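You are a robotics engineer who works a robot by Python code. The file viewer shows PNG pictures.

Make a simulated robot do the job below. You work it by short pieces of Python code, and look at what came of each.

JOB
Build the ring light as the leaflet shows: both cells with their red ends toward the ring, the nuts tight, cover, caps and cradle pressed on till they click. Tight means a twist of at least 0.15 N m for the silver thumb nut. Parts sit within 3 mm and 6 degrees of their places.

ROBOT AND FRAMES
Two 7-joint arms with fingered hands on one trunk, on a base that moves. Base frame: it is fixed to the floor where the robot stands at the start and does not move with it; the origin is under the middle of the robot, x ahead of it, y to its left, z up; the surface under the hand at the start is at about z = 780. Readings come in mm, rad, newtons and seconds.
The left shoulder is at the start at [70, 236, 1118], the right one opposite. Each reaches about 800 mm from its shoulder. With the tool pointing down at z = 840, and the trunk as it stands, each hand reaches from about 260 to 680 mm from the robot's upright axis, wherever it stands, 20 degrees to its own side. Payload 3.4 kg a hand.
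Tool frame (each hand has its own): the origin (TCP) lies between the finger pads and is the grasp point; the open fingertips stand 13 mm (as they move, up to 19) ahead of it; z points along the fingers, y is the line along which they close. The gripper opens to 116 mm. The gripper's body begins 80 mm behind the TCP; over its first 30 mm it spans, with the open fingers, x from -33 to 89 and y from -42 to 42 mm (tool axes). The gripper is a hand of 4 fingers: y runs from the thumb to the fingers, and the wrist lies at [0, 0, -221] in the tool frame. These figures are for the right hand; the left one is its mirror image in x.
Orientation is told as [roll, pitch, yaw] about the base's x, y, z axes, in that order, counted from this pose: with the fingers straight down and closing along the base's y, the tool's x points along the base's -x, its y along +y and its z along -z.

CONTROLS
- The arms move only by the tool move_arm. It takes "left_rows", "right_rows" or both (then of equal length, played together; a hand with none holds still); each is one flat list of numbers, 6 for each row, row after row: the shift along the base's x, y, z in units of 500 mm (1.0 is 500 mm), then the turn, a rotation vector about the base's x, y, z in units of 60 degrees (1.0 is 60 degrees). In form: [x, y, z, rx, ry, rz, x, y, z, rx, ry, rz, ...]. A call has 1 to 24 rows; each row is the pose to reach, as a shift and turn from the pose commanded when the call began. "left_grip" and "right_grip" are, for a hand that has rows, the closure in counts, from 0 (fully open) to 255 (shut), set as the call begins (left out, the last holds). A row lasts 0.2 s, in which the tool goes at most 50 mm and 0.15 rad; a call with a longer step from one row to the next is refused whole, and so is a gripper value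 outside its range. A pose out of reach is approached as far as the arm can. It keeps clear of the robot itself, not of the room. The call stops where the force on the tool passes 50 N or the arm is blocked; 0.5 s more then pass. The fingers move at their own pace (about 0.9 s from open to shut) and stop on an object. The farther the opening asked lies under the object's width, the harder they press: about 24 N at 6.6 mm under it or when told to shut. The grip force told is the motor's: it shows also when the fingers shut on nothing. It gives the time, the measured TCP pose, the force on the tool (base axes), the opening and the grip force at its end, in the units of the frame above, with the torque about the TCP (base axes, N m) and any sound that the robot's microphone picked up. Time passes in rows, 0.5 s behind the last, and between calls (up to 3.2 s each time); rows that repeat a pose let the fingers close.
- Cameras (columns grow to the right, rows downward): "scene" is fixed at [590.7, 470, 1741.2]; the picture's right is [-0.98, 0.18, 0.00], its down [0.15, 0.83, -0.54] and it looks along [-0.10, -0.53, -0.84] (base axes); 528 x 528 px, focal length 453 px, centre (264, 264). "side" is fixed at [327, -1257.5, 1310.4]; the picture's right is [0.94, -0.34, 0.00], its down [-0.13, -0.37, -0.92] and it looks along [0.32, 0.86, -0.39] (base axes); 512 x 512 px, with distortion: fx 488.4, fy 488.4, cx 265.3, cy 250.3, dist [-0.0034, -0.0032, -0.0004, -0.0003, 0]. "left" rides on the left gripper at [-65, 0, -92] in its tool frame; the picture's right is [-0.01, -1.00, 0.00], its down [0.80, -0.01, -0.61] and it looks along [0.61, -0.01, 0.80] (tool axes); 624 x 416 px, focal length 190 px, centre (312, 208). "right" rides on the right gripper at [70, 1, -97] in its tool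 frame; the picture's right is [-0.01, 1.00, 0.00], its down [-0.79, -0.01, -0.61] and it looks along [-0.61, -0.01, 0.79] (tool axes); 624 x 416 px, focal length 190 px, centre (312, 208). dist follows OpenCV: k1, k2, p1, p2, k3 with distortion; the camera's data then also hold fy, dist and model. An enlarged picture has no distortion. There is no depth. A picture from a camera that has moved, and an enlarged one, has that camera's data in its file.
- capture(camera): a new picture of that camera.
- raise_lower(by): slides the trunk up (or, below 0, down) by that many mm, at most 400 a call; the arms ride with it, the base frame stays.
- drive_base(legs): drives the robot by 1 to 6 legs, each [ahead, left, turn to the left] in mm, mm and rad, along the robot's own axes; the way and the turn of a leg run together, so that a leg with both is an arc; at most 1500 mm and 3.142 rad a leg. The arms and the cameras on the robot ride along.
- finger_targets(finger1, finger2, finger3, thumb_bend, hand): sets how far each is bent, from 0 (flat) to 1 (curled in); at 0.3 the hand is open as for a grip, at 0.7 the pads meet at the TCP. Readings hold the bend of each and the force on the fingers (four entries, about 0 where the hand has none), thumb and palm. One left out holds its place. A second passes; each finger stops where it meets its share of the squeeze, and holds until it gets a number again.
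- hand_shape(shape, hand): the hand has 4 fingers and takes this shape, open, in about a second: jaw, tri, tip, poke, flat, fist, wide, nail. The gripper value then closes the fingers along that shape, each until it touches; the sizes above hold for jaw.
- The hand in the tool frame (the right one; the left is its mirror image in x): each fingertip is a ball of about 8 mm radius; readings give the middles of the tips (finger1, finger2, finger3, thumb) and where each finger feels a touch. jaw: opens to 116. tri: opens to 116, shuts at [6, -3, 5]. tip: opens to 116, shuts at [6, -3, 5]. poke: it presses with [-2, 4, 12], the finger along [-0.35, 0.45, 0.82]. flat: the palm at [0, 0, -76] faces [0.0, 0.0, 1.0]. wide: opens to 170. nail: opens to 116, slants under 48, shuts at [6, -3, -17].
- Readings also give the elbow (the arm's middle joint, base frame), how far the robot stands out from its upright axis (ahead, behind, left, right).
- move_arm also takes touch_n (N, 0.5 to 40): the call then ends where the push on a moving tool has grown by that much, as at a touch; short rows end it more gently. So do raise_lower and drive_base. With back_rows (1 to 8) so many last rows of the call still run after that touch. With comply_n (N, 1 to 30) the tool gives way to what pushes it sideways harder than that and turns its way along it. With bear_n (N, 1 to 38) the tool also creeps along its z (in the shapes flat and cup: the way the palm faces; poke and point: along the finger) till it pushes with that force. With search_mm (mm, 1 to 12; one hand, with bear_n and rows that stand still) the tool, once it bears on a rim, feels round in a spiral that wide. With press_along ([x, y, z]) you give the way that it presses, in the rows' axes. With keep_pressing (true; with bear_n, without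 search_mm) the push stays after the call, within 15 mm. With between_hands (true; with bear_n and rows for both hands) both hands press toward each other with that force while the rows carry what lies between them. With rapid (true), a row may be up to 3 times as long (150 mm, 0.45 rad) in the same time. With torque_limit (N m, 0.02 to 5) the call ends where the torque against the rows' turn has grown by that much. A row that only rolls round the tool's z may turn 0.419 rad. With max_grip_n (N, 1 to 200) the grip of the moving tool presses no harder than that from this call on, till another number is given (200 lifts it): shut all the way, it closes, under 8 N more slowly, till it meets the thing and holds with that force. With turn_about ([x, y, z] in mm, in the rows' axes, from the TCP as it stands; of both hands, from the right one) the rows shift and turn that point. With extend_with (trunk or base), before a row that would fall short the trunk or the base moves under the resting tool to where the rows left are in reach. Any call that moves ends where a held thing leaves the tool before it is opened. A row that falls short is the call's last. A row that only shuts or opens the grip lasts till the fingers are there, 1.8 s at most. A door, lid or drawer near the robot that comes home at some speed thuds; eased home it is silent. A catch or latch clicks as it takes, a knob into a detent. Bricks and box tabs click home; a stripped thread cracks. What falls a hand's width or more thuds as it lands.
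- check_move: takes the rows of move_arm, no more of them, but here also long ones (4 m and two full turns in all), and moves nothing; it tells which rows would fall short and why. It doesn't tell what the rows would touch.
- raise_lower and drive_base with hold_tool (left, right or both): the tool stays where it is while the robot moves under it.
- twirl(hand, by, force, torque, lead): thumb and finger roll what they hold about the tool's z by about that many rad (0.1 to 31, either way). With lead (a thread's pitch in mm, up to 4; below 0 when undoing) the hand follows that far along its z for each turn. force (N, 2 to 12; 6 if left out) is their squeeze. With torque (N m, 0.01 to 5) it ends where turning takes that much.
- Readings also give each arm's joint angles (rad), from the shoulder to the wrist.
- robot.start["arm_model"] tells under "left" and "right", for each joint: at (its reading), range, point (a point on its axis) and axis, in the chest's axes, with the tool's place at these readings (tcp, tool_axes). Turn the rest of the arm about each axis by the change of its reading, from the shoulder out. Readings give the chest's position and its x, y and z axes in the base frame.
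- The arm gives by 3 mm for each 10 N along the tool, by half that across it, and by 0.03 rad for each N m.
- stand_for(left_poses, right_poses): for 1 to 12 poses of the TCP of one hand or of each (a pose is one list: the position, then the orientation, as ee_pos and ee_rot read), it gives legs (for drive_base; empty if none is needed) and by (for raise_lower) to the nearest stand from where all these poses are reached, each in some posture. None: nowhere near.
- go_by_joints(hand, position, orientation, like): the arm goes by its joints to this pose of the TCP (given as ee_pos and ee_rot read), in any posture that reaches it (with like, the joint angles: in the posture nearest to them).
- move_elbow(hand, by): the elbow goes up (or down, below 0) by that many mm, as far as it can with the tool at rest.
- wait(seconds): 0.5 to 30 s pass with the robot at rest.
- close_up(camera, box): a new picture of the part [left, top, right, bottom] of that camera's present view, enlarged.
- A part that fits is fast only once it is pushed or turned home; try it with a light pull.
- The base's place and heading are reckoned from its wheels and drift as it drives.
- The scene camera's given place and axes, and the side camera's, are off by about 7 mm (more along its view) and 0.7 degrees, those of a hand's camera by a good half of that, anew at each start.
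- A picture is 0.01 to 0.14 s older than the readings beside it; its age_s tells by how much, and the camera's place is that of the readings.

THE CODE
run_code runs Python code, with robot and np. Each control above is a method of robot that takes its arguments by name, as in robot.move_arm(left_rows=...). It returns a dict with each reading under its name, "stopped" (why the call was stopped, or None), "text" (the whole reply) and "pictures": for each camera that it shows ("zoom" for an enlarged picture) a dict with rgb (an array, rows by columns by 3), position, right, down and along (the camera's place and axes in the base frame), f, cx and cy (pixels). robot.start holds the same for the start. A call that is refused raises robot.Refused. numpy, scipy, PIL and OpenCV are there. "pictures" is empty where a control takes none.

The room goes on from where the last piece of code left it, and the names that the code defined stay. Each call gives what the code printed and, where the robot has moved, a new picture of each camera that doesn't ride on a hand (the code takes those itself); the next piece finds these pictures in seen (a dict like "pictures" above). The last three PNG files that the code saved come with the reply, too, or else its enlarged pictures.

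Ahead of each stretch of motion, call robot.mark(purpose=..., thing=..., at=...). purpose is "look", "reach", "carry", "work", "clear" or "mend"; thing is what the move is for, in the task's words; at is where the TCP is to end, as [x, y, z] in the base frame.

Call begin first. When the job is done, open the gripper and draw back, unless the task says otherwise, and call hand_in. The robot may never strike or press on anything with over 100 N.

Request:
begin()

```text
The code runs in /workdir/runs/start0.
t: 0.0
left_ee_pos: [420.2, 237.1, 1066.6]
left_ee_rot: [0.0, 0.002, -0.001]
left_contact_force: [-0.5, 0.8, 0.2]
left_moment: [0.01, 0.0, 0.0]
left_finger_gap: 116.0
left_gripper_force: 0.0
left_shape: jaw
left_bend: [0.3, 0.3, 0.3, 0.3]
left_finger forces: [0.0, 0.0, 0.1, 0.0, 0.0, 0.0]
left_fingertips: [[-19.0, 66.5, 4.9], [18.8, 66.4, 4.8], [19.0, -66.7, 4.4], [-19.1, -66.6, 4.7]]
left_joint angles: [1.716, 0.972, -1.194, 1.885, -1.323, 2.011, -0.586]
left_elbow: [242.0, 445.9, 1154.7]
right_ee_pos: [493.7, -211.8, 1030.1]
right_ee_rot: [0.0, 0.001, -0.001]
right_contact_force: [0.6, -0.3, -0.2]
right_moment: [0.03, -0.02, 0.02]
right_finger_gap: 115.9
right_gripper_force: 0.1
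right_shape: jaw
right_bend: [0.3, 0.3, 0.3, 0.3]
right_finger forces: [0.0, 0.1, 0.1, 0.0, 0.1, 0.0]
right_fingertips: [[19.5, 66.1, 4.6], [-19.2, 65.7, 5.5], [-19.0, -65.4, 4.9], [18.4, -65.8, 6.0]]
right_joint angles: [1.536, 0.738, -1.107, 1.604, -1.587, 2.011, 2.426]
right_elbow: [290.8, -400.4, 1121.6]
trunk travel left (down, up): [-625.0, 315.0]
robot x, y, heading: [0.4, -0.0, -0.002]
stands out: [545.0, 263.0, 519.0, 477.0]
chest position: [2.6, 0.6, 1118.1]
chest axes: [[1.0, 0.0, -0.0029], [0.0, 1.0, -0.0002], [0.0029, 0.0002, 1.0]]
at 0 s; pictures: scene, side
```

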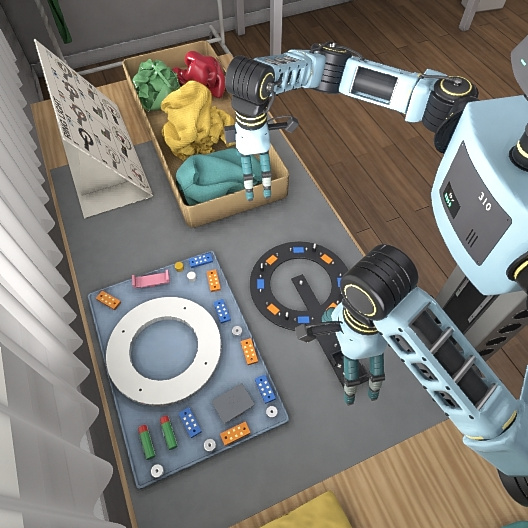

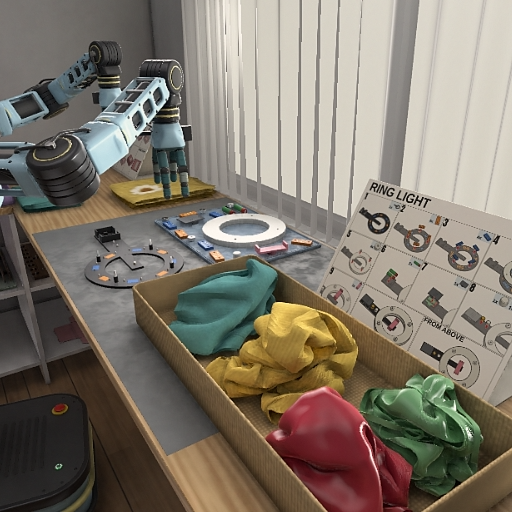

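```python
from PIL import Image
import cv2
def sv(p,name):
    Image.fromarray(p['rgb'].astype(np.uint8)).save(name)
r=robot.close_up(camera='side',box=[320,170,512,400]); sv(r['pictures']['zoom'],'a.png'); print(r['text'], r['pictures']['zoom']['rgb'].shape)
r=robot.close_up(camera='scene',box=[70,230,310,500]); sv(r['pictures']['zoom'],'b.png')
r=robot.close_up(camera='scene',box=[230,220,410,420]); sv(r['pictures']['zoom'],'c.png')
print(robot.start.keys()); print(robot.start['arm_model'])
```

```text
2.22 times; it has an f, cx and cy of its own (512, 512, 3)
dict_keys(['stopped', 'text', 't', 'left_ee_pos', 'left_ee_rot', 'left_contact_force', 'left_moment', 'left_finger_gap', 'left_gripper_force', 'left_shape', 'left_bend', 'left_finger forces', 'left_fingertips', 'left_joint angles', 'left_elbow', 'right_ee_pos', 'right_ee_rot', 'right_contact_force', 'right_moment', 'right_finger_gap', 'right_gripper_force', 'right_shape', 'right_bend', 'right_finger forces', 'right_fingertips', 'right_joint angles', 'right_elbow', 'trunk travel left (down, up)', 'robot x, y, heading', 'stands out', 'chest position', 'chest axes', 'pictures', 'arm_model'])
{'left': {'at': [1.71496, 0.97285, -1.19346, 1.88548, -1.32226, 2.01062, -0.58678], 'range': [[-1.15192, 2.96706], [-0.40143, 2.56563], [-2.56563, 2.56563], [0.03491, 2.51327], [-2.86234, 2.86234], [-2.00713, 2.00713], [-3.00197, 3.00197]], 'point': [[66.8, 169.0, 0.3], [66.8, 235.9, 0.3], [112.5, 303.7, 7.1], [239.3, 447.0, 36.6], [309.2, 391.7, 84.7], [412.2, 236.2, 173.0], [412.5, 236.2, 118.0]], 'axis': [[0.0, -1.0, -0.0002], [-0.1465, -0.0002, 0.9892], [-0.5568, -0.8265, -0.0826], [0.4375, -0.2073, -0.875], [-0.4991, 0.7535, -0.428], [0.8326, 0.5538, 0.0041], [-0.0048, -0.0002, 1.0]], 'slides': [False, False, False, False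, False, False, False], 'tcp': [413.3, 236.2, -48.4], 'tool_axes': [[-1.0, -0.0001, -0.0048], [-0.0001, 1.0, 0.0002], [0.0048, 0.0002, -1.0]]}, 'right': {'at': [1.53537, 0.7388, -1.10567, 1.60343, -1.58581, 2.01132, 2.42566], 'range': [[-1.15192, 2.96706], [-0.40143, 2.56563], [-2.56563, 2.56563], [0.03491, 2.51327], [-2.86234, 2.86234], [-2.00713, 2.00713], [-3.00197, 3.00197]], 'point': [[66.8, -169.4, 0.3], [66.8, -236.3, 0.2], [127.4, -291.5, -1.7], [286.5, -401.5, 5.9], [365.8, -353.9, 47.4], [487.9, -213.1, 136.0], [488.1, -213.1, 81.0]], 'axis': [[0.0, -1.0, -0.0002], [-0.0325, 0.0002, -0.9995], [0.7389, -0.6734, -0.0241], [-0.2728, -0.3317, 0.9031], [0.5917, 0.6824, 0.4294], [-0.7545, 0.6563, -0.0035], [0.0047, 0.0002, -1.0]], 'slides': [False, False, False, False, False, False, False], 'tcp': [488.9, -213.1, -85.5], 'tool_axes': [[-1.0, 0.0, -0.0047], [0.0, 1.0, 0.0002], [0.0047, 0.0002, -1.0]]}}
at 0 s; pictures: a.png, b.png, c.png
```

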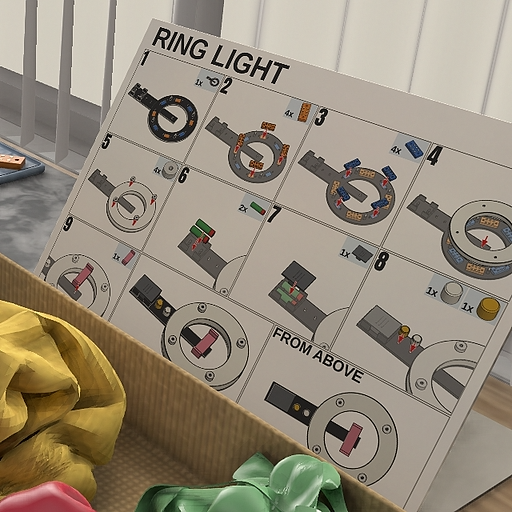

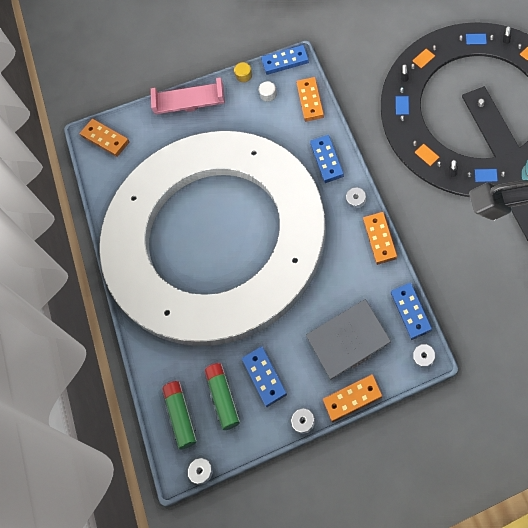

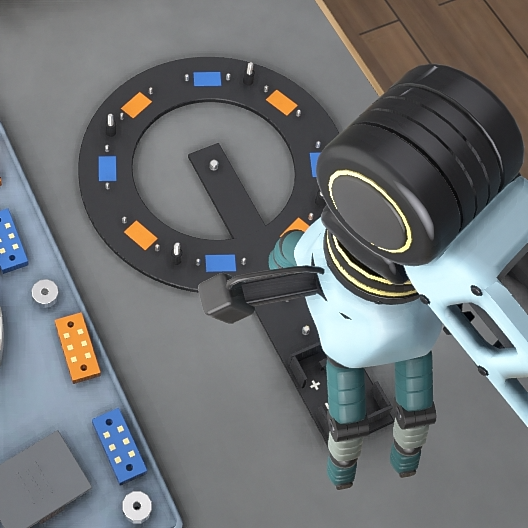

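```python
def cu(cam,box,name=None,scale=1):
    r=robot.close_up(camera=cam,box=[float(b) for b in box]); p=r['pictures']['zoom']
    if name:
        im=Image.fromarray(p['rgb'].astype(np.uint8))
        if scale!=1: im=im.resize((int(im.width*scale),int(im.height*scale)),Image.LANCZOS)
        im.save(name)
    return p
cu('side',[355,180,440,265],'a.png',1.8)
cu('side',[427,195,512,280],'b.png',1.8)
cu('side',[345,230,430,315],'c.png',1.8)
```

```text
at 0 s; pictures: a.png, b.png, c.png
```

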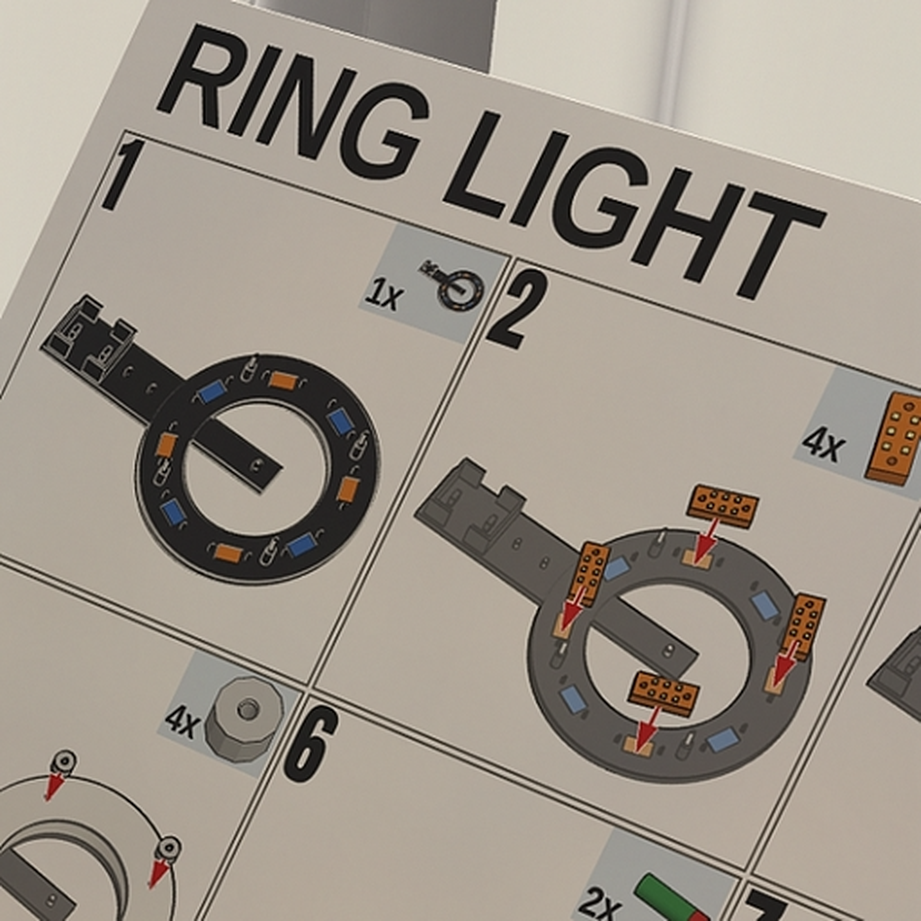

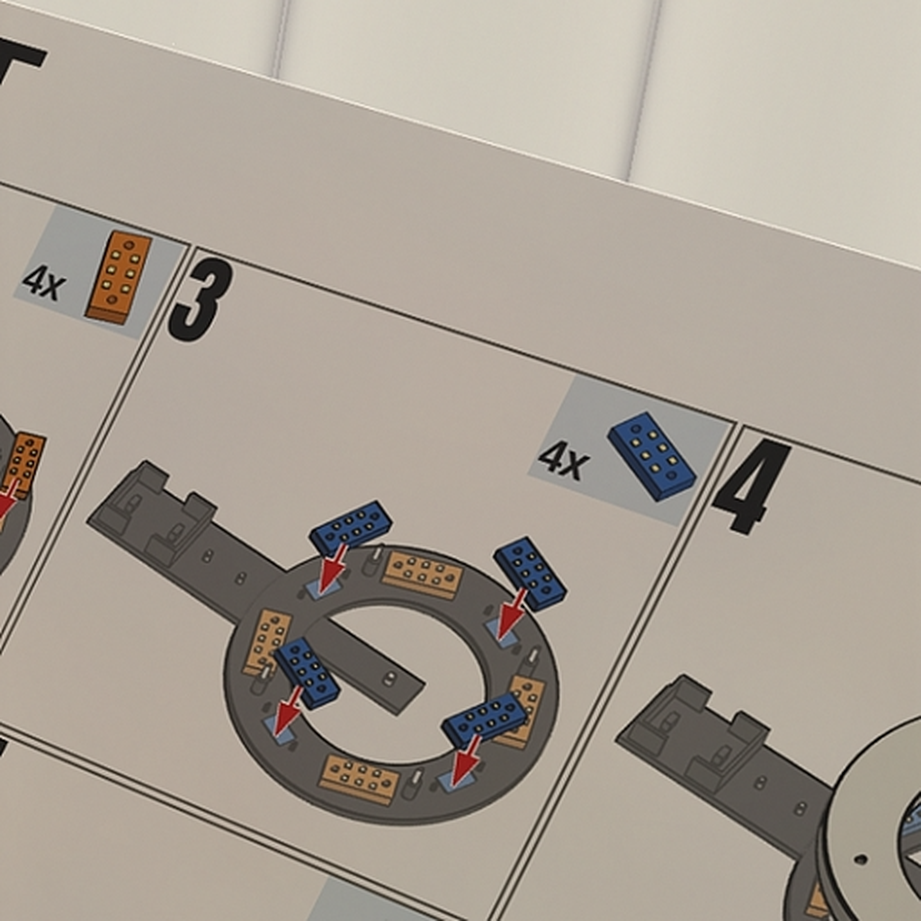

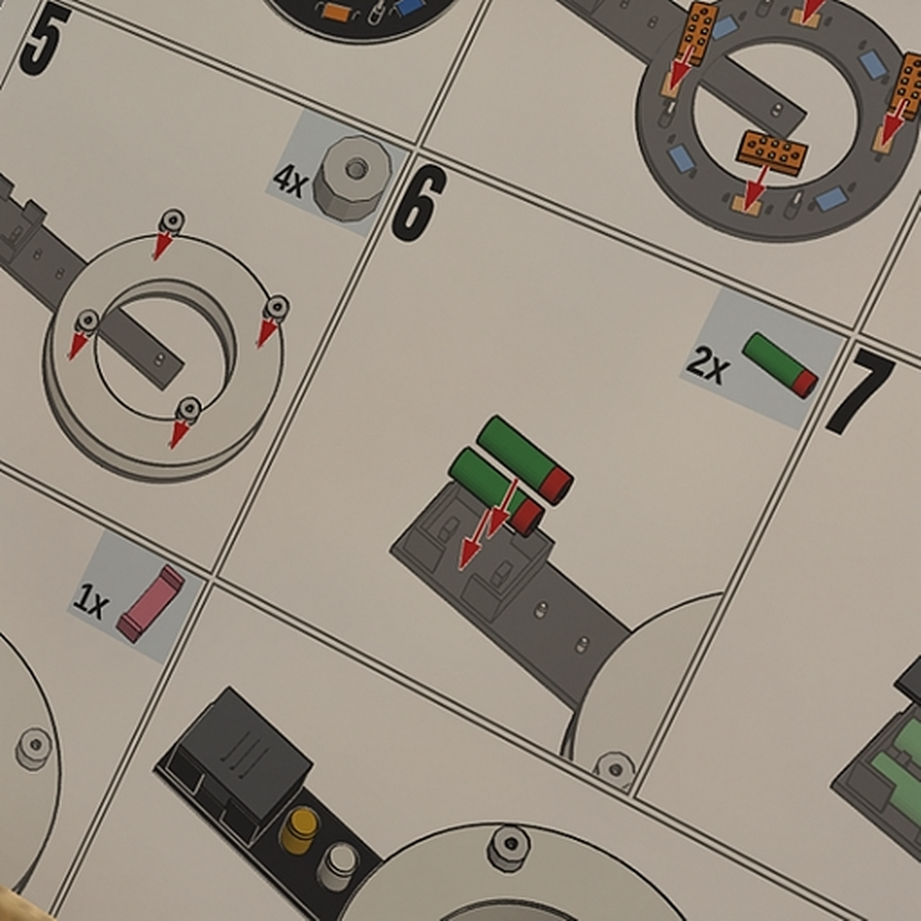

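```python
cu('side',[420,260,512,352],'a.png',1.8)
cu('side',[320,255,420,355],'b.png',1.8)
cu('side',[410,305,500,395],'c.png',1.8)
```

```text
at 0 s; pictures: a.png, b.png, c.png
```

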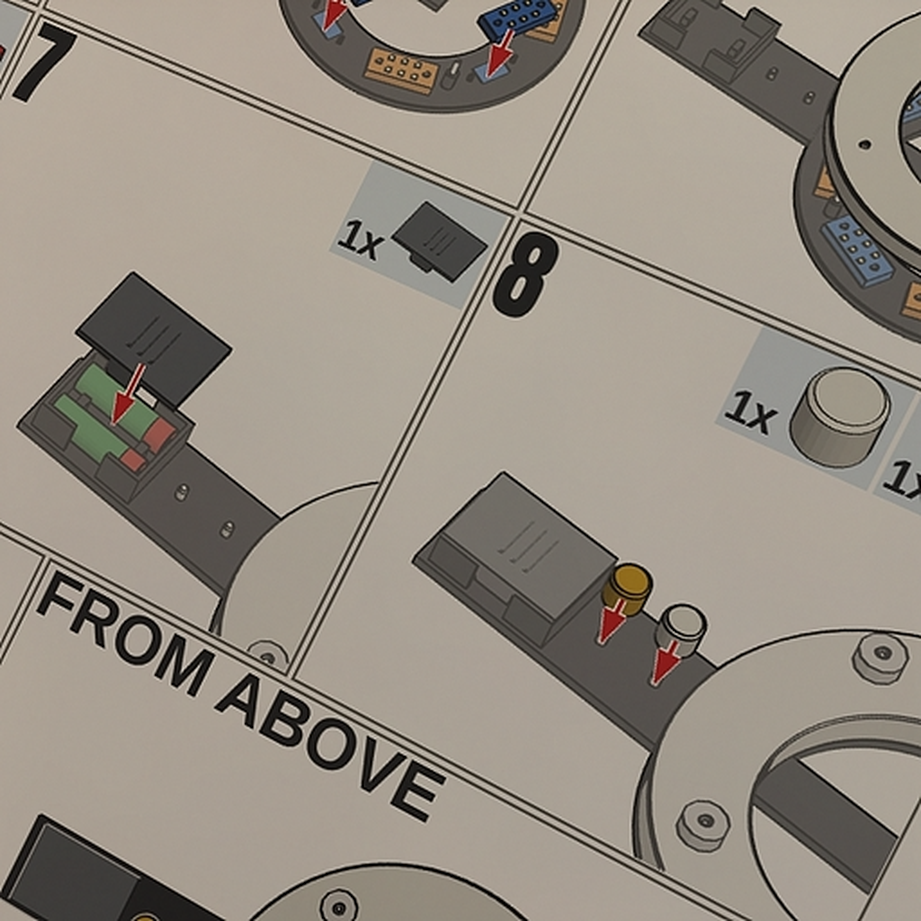

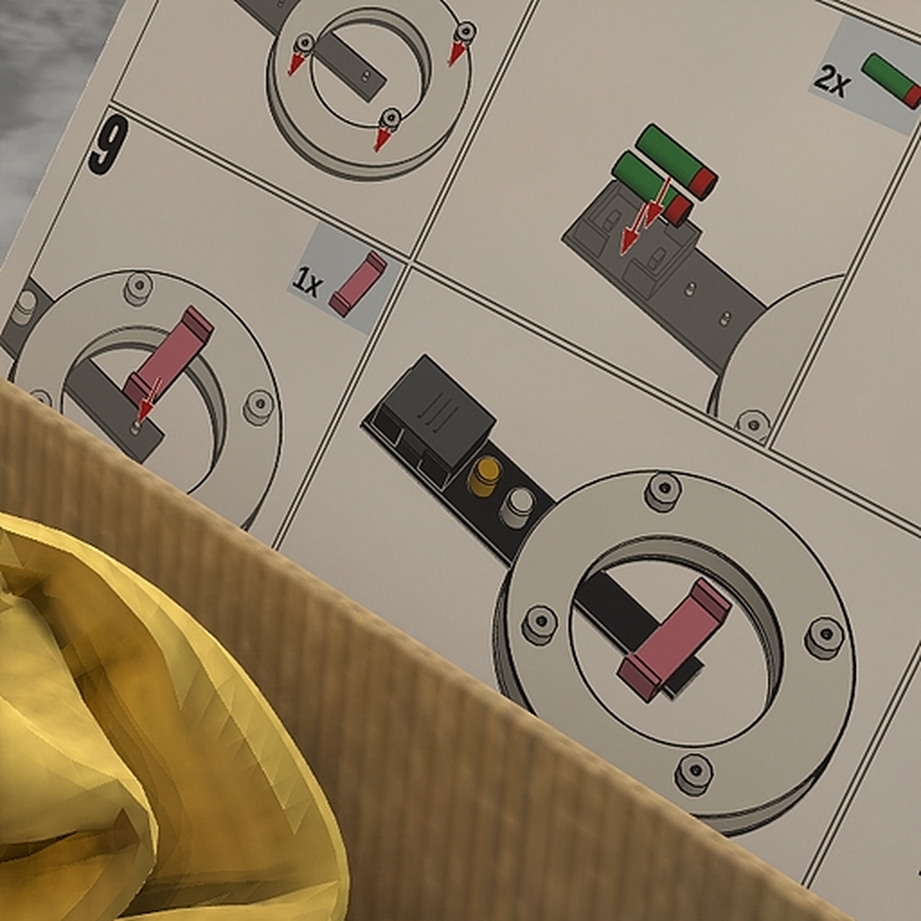

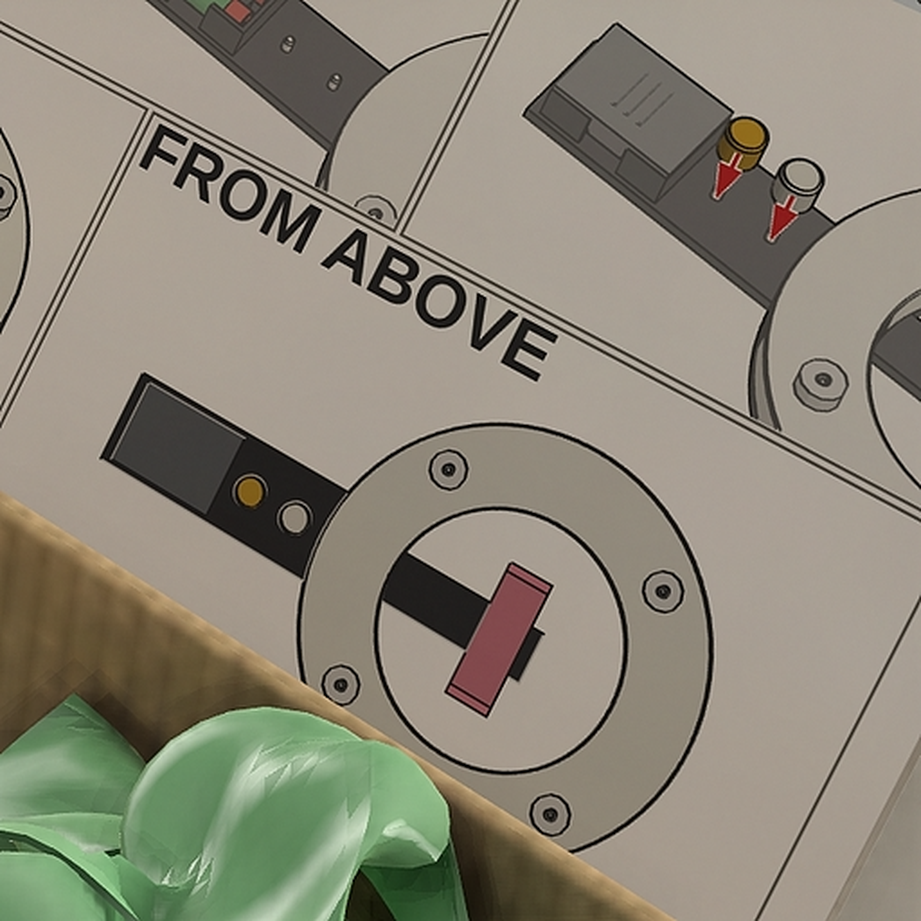

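```python
def cap(cam,name=None,scale=1):
    r=robot.capture(camera=cam); p=r['pictures'][cam]
    if name:
        im=Image.fromarray(p['rgb'].astype(np.uint8))
        if scale!=1: im=im.resize((int(im.width*scale),int(im.height*scale)),Image.LANCZOS)
        im.save(name)
    return p
L0=cap('left','a.png',1.6); R0=cap('right','b.png',1.6)
for p in (L0,R0): print({k:v for k,v in p.items() if k!='rgb'})
cu('side',[70,190,200,320],'c.png',1.8)
```

```text
{'position': array([ 485.9,  236.7, 1158.5]), 'right': array([ 1.04e-02, -1.00e+00,  6.00e-04]), 'down': array([-0.7941, -0.008 ,  0.6077]), 'along': array([-0.6077, -0.0069, -0.7942]), 'f': 190.4, 'cx': 312.0, 'cy': 208.0, 'age_s': 0.043}
{'position': array([ 423.6, -213.3, 1126.7]), 'right': array([0.0095, 1.    , 0.0017]), 'down': array([ 0.7956, -0.0085,  0.6059]), 'along': array([ 0.6058, -0.0043, -0.7956]), 'f': 190.4, 'cx': 312.0, 'cy': 208.0, 'age_s': 0.045}
at 0 s; pictures: a.png, b.png, c.png
```

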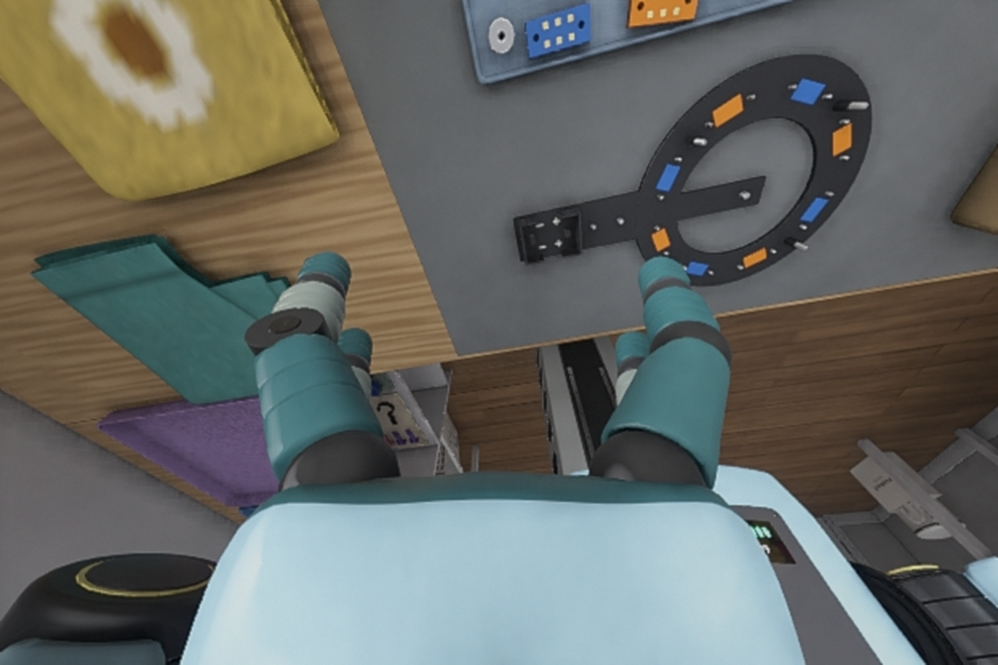

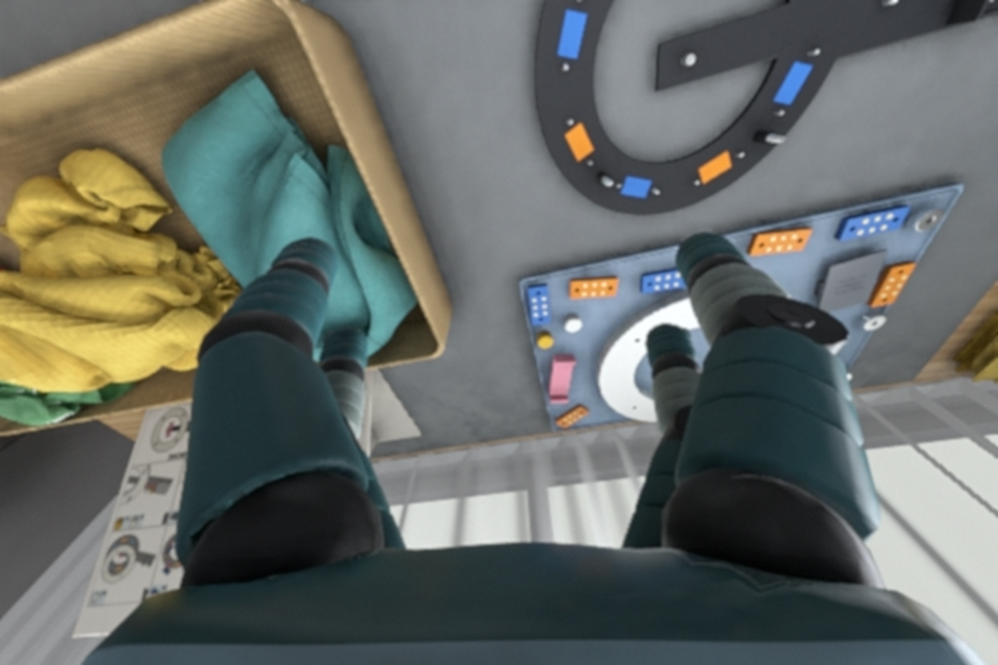

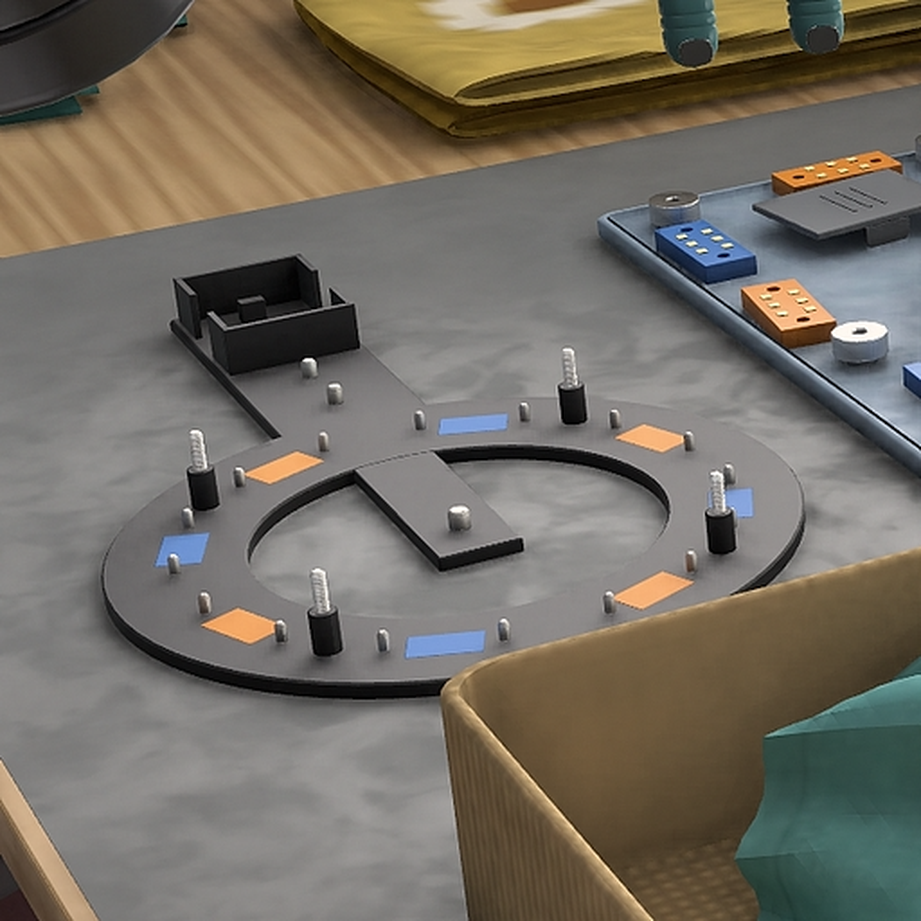

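```python
import pickle
from scipy.spatial.transform import Rotation as Rot
from scipy.optimize import least_squares
np.set_printoptions(precision=2,suppress=True,linewidth=160)
def camof(p): return {k:(np.array(v,float) if k in('position','right','down','along') else v) for k,v in p.items() if k!='rgb'}
def proj(c,P):
    P=np.asarray(P,float); d=P-c['position']
    z=d@c['along']; return np.stack([c['cx']+c['f']*(d@c['right'])/z, c['cy']+c.get('fy',c['f'])*(d@c['down'])/z],-1)
def ray(c,uv):
    uv=np.asarray(uv,float)
    d=c['along']+((uv[...,0:1]-c['cx'])/c['f'])*c['right']+((uv[...,1:2]-c['cy'])/c.get('fy',c['f']))*c['down']
    return d/np.linalg.norm(d,axis=-1,keepdims=True)
def bp(c,uv,z):
    d=ray(c,uv); t=(z-c['position'][2])/d[...,2:3]; return c['position']+t*d
p=cu('scene',[100,240,188,328]); print(camof(p)); print(camof(robot.start['pictures']['scene']))
p=cu('side',[80,210,165,295]); print(camof(p)); print(camof(robot.start['pictures']['side']))
p=cu('left',[400,30,504,99.3]); print(camof(p),p['rgb'].shape)
p=cu('left',[400,30,470,100]); print(camof(p),p['rgb'].shape)
```

```text
{'position': array([ 590.7,  470. , 1741.2]), 'right': array([-0.98,  0.18,  0.  ]), 'down': array([ 0.15,  0.83, -0.54]), 'along': array([-0.1 , -0.53, -0.84]), 'f': 2719.9, 'cx': 984.0, 'cy': 144.0, 'age_s': 0.116}
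{'position': array([ 590.7,  470. , 1741.2]), 'right': array([-0.98,  0.18,  0.  ]), 'down': array([ 0.15,  0.83, -0.54]), 'along': array([-0.1 , -0.53, -0.84]), 'f': 453.3, 'cx': 264.0, 'cy': 264.0, 'age_s': 0.116}
{'position': array([  327. , -1257.5,  1310.4]), 'right': array([ 0.94, -0.34,  0.  ]), 'down': array([-0.13, -0.37, -0.92]), 'along': array([ 0.32,  0.86, -0.39]), 'f': 2940.5, 'cx': 1115.7, 'cy': 242.4, 'age_s': 0.115}
{'position': array([  327. , -1257.5,  1310.4]), 'right': array([ 0.94, -0.34,  0.  ]), 'down': array([-0.13, -0.37, -0.92]), 'along': array([ 0.32,  0.86, -0.39]), 'f': 488.4, 'cx': 265.3, 'cy': 250.3, 'fy': 488.4, 'dist': array([-0., -0., -0., -0.,  0.]), 'model': 'radial', 'age_s': 0.115}
{'position': array([ 485.9,  236.7, 1158.5]), 'right': array([ 0.01, -1.  ,  0.  ]), 'down': array([-0.79, -0.01,  0.61]), 'along': array([-0.61, -0.01, -0.79]), 'f': 1142.4, 'cx': -528.0, 'cy': 1068.1, 'age_s': 0.043} (416, 624, 3)
{'position': array([ 485.9,  236.7, 1158.5]), 'right': array([ 0.01, -1.  ,  0.  ]), 'down': array([-0.79, -0.01,  0.61]), 'along': array([-0.61, -0.01, -0.79]), 'f': 1131.5, 'cx': -419.0, 'cy': 1057.8, 'age_s': 0.043} (416, 624, 3)
at 0 s; pictures: 015_zoom.png, 016_zoom.png, 017_zoom.png
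```

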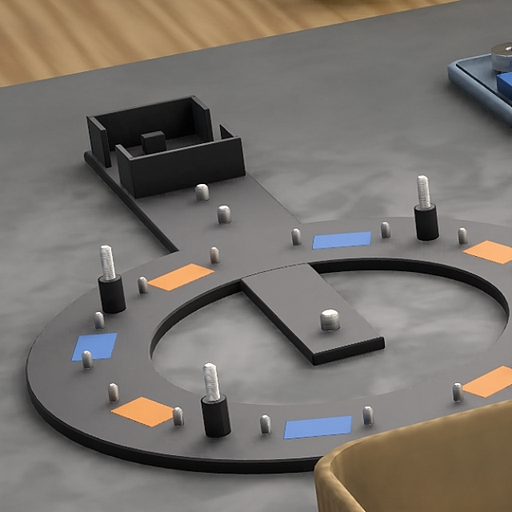

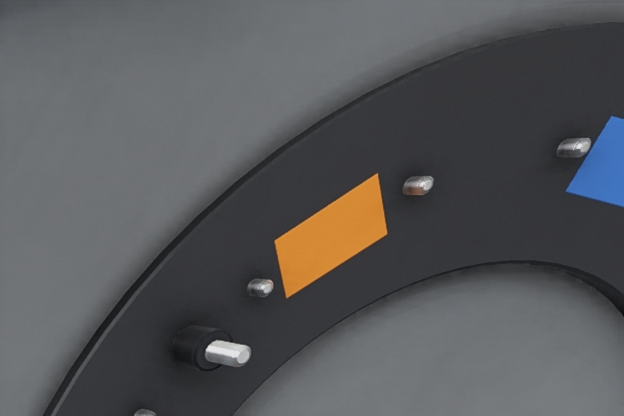

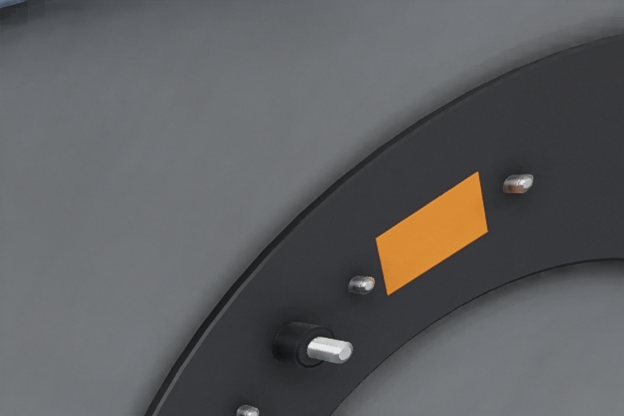

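```python
SZ={'scene':(528,528),'side':(512,512),'left':(624,416),'right':(624,416)}
def mosaic(cam,box,k=6):
    W,H=SZ[cam]; tw,th=W/k,H/k
    l,t,r,b=box
    nx=int(np.ceil((r-l)/(tw-3))); ny=int(np.ceil((b-t)/(th-3)))
    xs=np.linspace(l,r-tw,nx) if nx>1 else [min(max((l+r-tw)/2,0),W-tw)]
    ys=np.linspace(t,b-th,ny) if ny>1 else [min(max((t+b-th)/2,0),H-th)]
    tiles=[cu(cam,[x,y,x+tw,y+th]) for y in ys for x in xs]
    f=tiles[0]['f']
    # common frame
    u0=min(-p['cx']*f/p['f'] for p in tiles); v0=min(-p['cy']*f/p['f'] for p in tiles)
    u1=max((W-p['cx'])*f/p['f'] for p in tiles); v1=max((H-p['cy'])*f/p['f'] for p in tiles)
    out=np.zeros((int(v1-v0),int(u1-u0),3),np.uint8)
    for p in tiles:
        s=f/p['f']
        M=np.array([[s,0,(0.5-p['cx'])*s-u0-0.5],[0,s,(0.5-p['cy'])*s-v0-0.5]])
        w=cv2.warpAffine(p['rgb'].astype(np.uint8),M,(out.shape[1],out.shape[0]),flags=cv2.INTER_CUBIC,borderMode=cv2.BORDER_REPLICATE)
        m=cv2.warpAffine(np.ones((H,W),np.uint8),M,(out.shape[1],out.shape[0]),flags=cv2.INTER_NEAREST)>0
        out[m]=w[m]
    c=camof(tiles[0]); c['cx']=-u0; c['cy']=-v0; c['f']=f; c['rgb']=out; c['cam']=cam
    return c
def ortho(c,x0,x1,y0,y1,z,s=4,name=None,grid=10,marks=None):
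    # picture: up = +x, left = +y
    ys=y1-(np.arange(int((y1-y0)*s))+.5)/s; xs=x1-(np.arange(int((x1-x0)*s))+.5)/s
    Y,X=np.meshgrid(ys,xs); uv=proj(c,np.stack([X,Y,np.full_like(X,z)],-1))-0.5
    im=cv2.remap(c['rgb'].astype(np.uint8),uv[...,0].astype(np.float32),uv[...,1].astype(np.float32),cv2.INTER_CUBIC)
    o=im.copy()
    if grid:
        for x in np.arange(np.ceil(x0/grid)*grid,x1,grid):
            v=int((x1-x)*s); cv2.line(o,(0,v),(8,v),(255,255,0),1); cv2.putText(o,str(int(x)),(10,v+4),0,0.38,(255,255,0),1)
        for y in np.arange(np.ceil(y0/grid)*grid,y1,grid):
            u=int((y1-y)*s); cv2.line(o,(u,0),(u,8),(255,255,0),1); cv2.putText(o,str(int(y)),(u-12,20),0,0.38,(255,255,0),1)
    if marks is not None:
        for m in marks:
            cv2.drawMarker(o,(int((y1-m[1])*s),int((x1-m[0])*s)),(255,0,0),cv2.MARKER_CROSS,9,1)
    if name: Image.fromarray(o).save(name)
    return im
S0=mosaic('scene',[75,230,400,500]); D0=mosaic('side',[70,190,335,300])
Lm0=mosaic('left',[280,0,560,190]); Rm0=mosaic('right',[320,0,624,280])
ortho(S0,340,840,-240,260,786,2.2,'a.png',20)
sv(D0,'b.png')
ortho(Lm0,300,620,-200,260,786,2.4,'c.png',20)
print(S0['rgb'].shape,D0['rgb'].shape)
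```

```text
(1620, 1950, 3) (660, 1589, 3)
at 0 s; pictures: a.png, b.png, c.png
```

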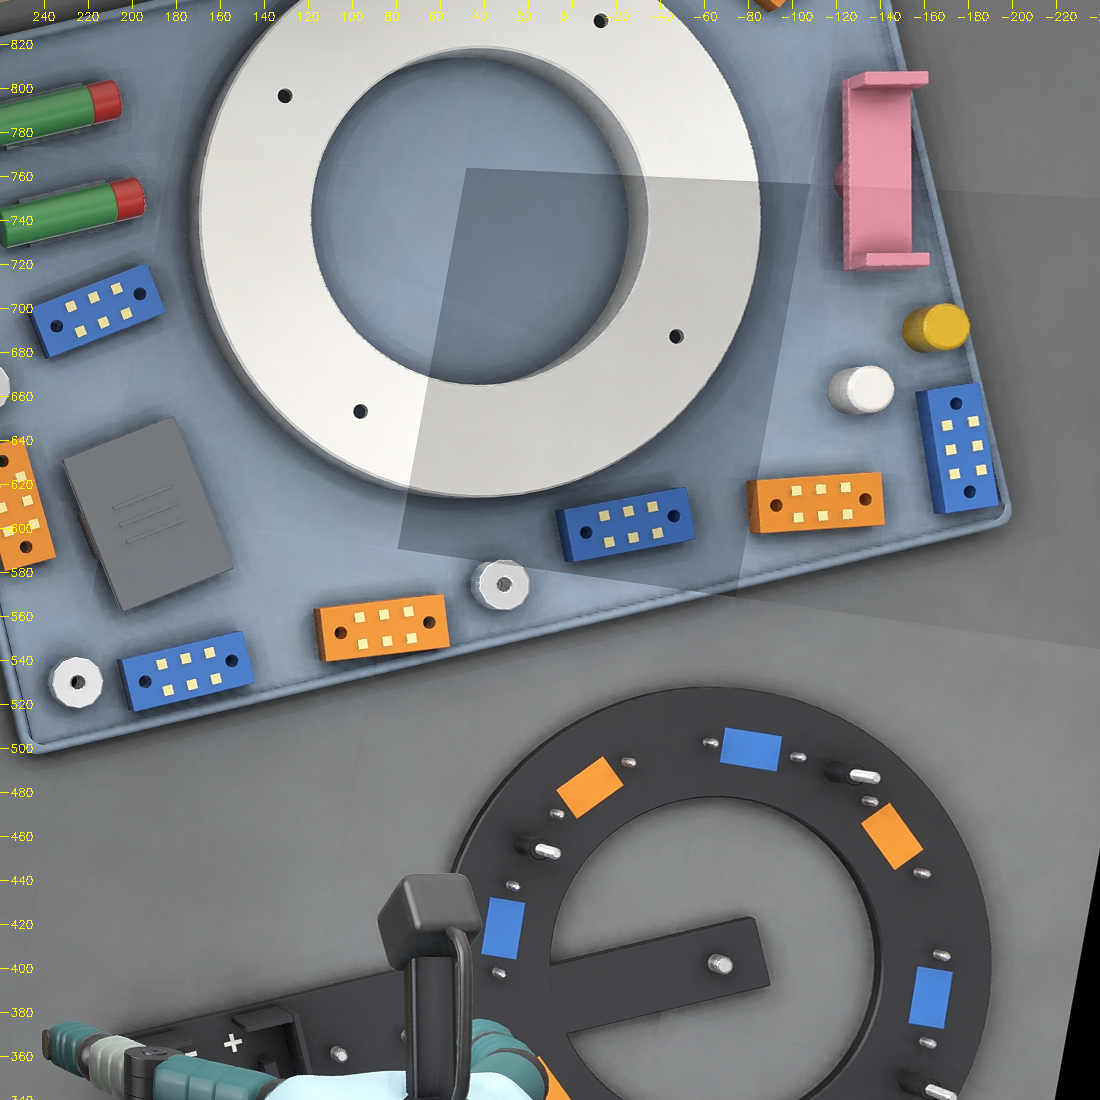

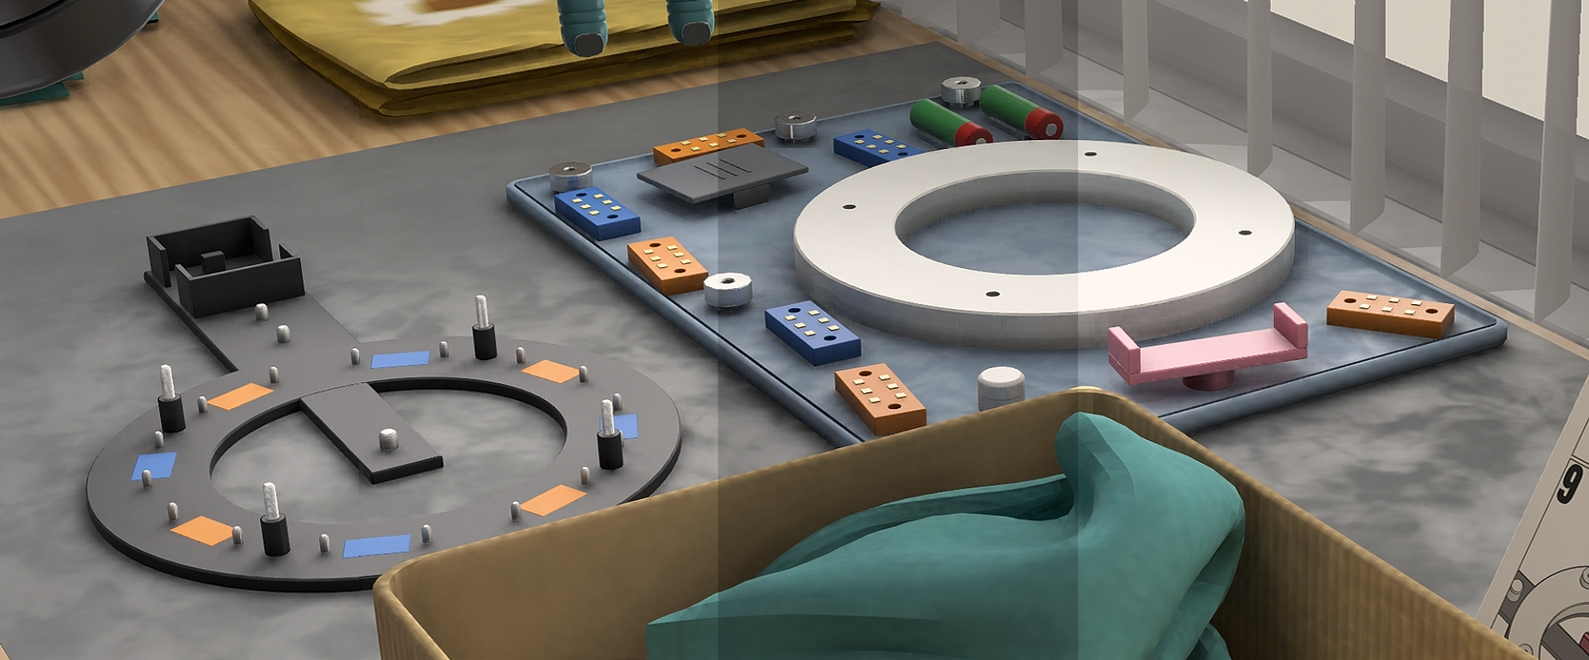

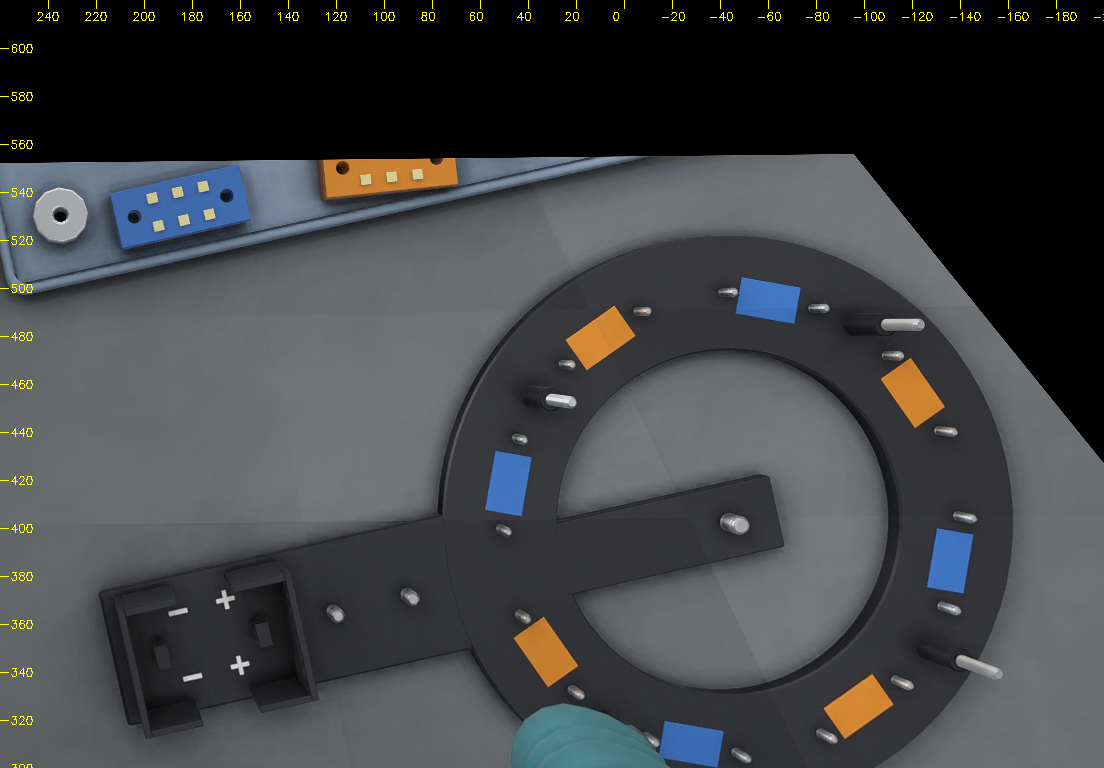

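```python
def blobs(c,kind,minA=150):
    hsv=cv2.cvtColor(c['rgb'].astype(np.uint8),cv2.COLOR_RGB2HSV).astype(int)
    h,s,v=hsv[...,0],hsv[...,1],hsv[...,2]
    if kind=='o': m=(h>=7)&(h<=20)&(s>110)&(v>140)
    elif kind=='b': m=(h>=102)&(h<=118)&(s>105)&(v>110)
    n,lab,st,ce=cv2.connectedComponentsWithStats(m.astype(np.uint8))
    return [(ce[i]+.5,st[i,4],lab==i) for i in range(1,n) if st[i,4]>=minA]
for nm,c in (('S',S0),('D',D0),('L',Lm0),('R',Rm0)):
    for k in 'ob':
        for ce,a,m in blobs(c,k,300):
            if a<30000: print(nm,k,ce,a,bp(c,ce,775))
sv(Rm0,'a.png'); sv(Lm0,'b.png')
```

```text
S o [1510.51  173.17] 2021 [ 319.4  -130.43  775.  ]
S o [1180.15  178.93] 2027 [ 458.4  -152.55  775.  ]
S o [830.81 301.78] 6439 [ 611.79 -118.49  775.  ]
S o [198.47 418.49] 6781 [ 868.57 -109.37  775.  ]
S o [1546.45  454.06] 932 [339.09   2.58 775.  ]
S o [1190.07  474.75] 2478 [480.79 -13.63 775.  ]
S o [1045.46  727.98] 8445 [554.39  81.29 775.  ]
S o [ 960.48 1219.9 ] 11162 [611.31 251.26 775.  ]
S o [1423.   1565.79] 752 [481.1  382.48 775.  ]
S o [1380.4 1594.7] 773 [496.36 388.12 775.  ]
S o [1342.46 1603.82] 414 [508.8  388.51 775.  ]
S b [1341.32  119.52] 1966 [ 384.25 -170.34  775.  ]
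S b [754.93 182.24] 6590 [ 636.54 -183.    775.  ]
S b [1583.94  309.5 ] 749 [306.56 -59.61 775.  ]
S b [1114.06  323.15] 2254 [498.4  -87.63 775.  ]
S b [881.75 483.34] 6856 [601.81 -31.61 775.  ]
S b [1371.56  538.12] 2632 [416.07  26.27 775.  ]
S b [1140.89  952.39] 9519 [534.35 171.57 775.  ]
S b [ 689.58 1153.58] 10512 [700.14 212.92 775.  ]
D o [216.87 116.47] 822 [361.9  456.98 775.  ]
D o [151.99 132.82] 1598 [325.22 438.71 775.  ]
D o [301.78 133.97] 1741 [405.52 407.22 775.  ]
D o [174.66 105.3 ] 404 [339.86 487.25 775.  ]
D o [116.3  137.48] 663 [305.79 436.97 775.  ]
D o [ 91.19 154.13] 788 [291.66 411.19 775.  ]
D o [422.44 131.19] 1017 [470.89 388.67 775.  ]
D o [ 64.11 173.9 ] 1493 [276.87 381.12 775.  ]
D o [707.54 143.76] 1253 [619.73 310.64 775.  ]
D o [ 24.63 170.21] 374 [256.51 395.07 775.  ]
D o [ 11.99 189.6 ] 442 [249.94 363.72 775.  ]
D o [666.34 258.26] 1492 [562.87 139.28 775.  ]
D o [551.8  371.69] 670 [484.68  12.01 775.  ]
D o [239.57 396.9 ] 792 [346.85  31.41 775.  ]
D o [552.48 500.68] 962 [ 462.99 -126.24  775.  ]
D o [204.61 531.12] 1060 [ 324.07 -106.16  775.  ]
D b [878.16 145.14] 953 [709.8  275.22 775.  ]
D b [596.61 206.59] 1358 [542.8  228.29 775.  ]
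D b [397.62 360.21] 401 [419.14  50.39 775.  ]
D b [154.56 465.31] 773 [307.46 -32.21 775.  ]
D b [376.54 546.03] 863 [ 388.98 -144.36  775.  ]
L o [801.22  43.47] 18024 [548.75  94.62 775.  ]
L o [1051.9   416.28] 6815 [479.16   2.93 775.  ]
L o [1480.19  524.47] 5872 [ 455.62 -130.79  775.  ]
L o [799.69 900.88] 3369 [344.46  26.57 775.  ]
L o [1153.26  968.94] 3040 [ 321.06 -107.72  775.  ]
L b [417.82 114.53] 28822 [535.93 182.79 775.  ]
L b [1351.05  344.76] 7484 [495.14 -68.79 775.  ]
L b [826.85 667.75] 4912 [416.82  42.5  775.  ]
L b [1375.05  787.75] 4094 [ 383.6  -147.02  775.  ]
L b [ 933.85 1009.2 ] 2833 [304.75 -35.82 775.  ]
R o [253.64 532.95] 7936 [ 456.64 -133.99  775.  ]
R o [763.68 628.15] 6999 [480.24   9.21 775.  ]
R o [1009.75  909.45] 13019 [560.44 120.45 775.  ]
R o [1431.27 1069.92] 10107 [619.32 298.37 775.  ]
R o [ 308.17 1083.9 ] 9643 [620.75 -90.31 775.  ]
R o [ 229.18 1566.47] 3371 [889.64 -80.92 775.  ]
R b [226.07 127.38] 13469 [ 379.98 -151.61  775.  ]
R b [1055.62  311.28] 10636 [413.41  50.59 775.  ]
R b [466.8  702.33] 6423 [498.23 -67.28 775.  ]
R b [1355.61  840.3 ] 15375 [539.77 214.13 775.  ]
R b [ 562.99 1060.09] 7895 [612.36  -4.21 775.  ]
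R b [ 105.13 1146.38] 8623 [ 645.69 -159.35  775.  ]
at 0 s; pictures: a.png, b.png
```

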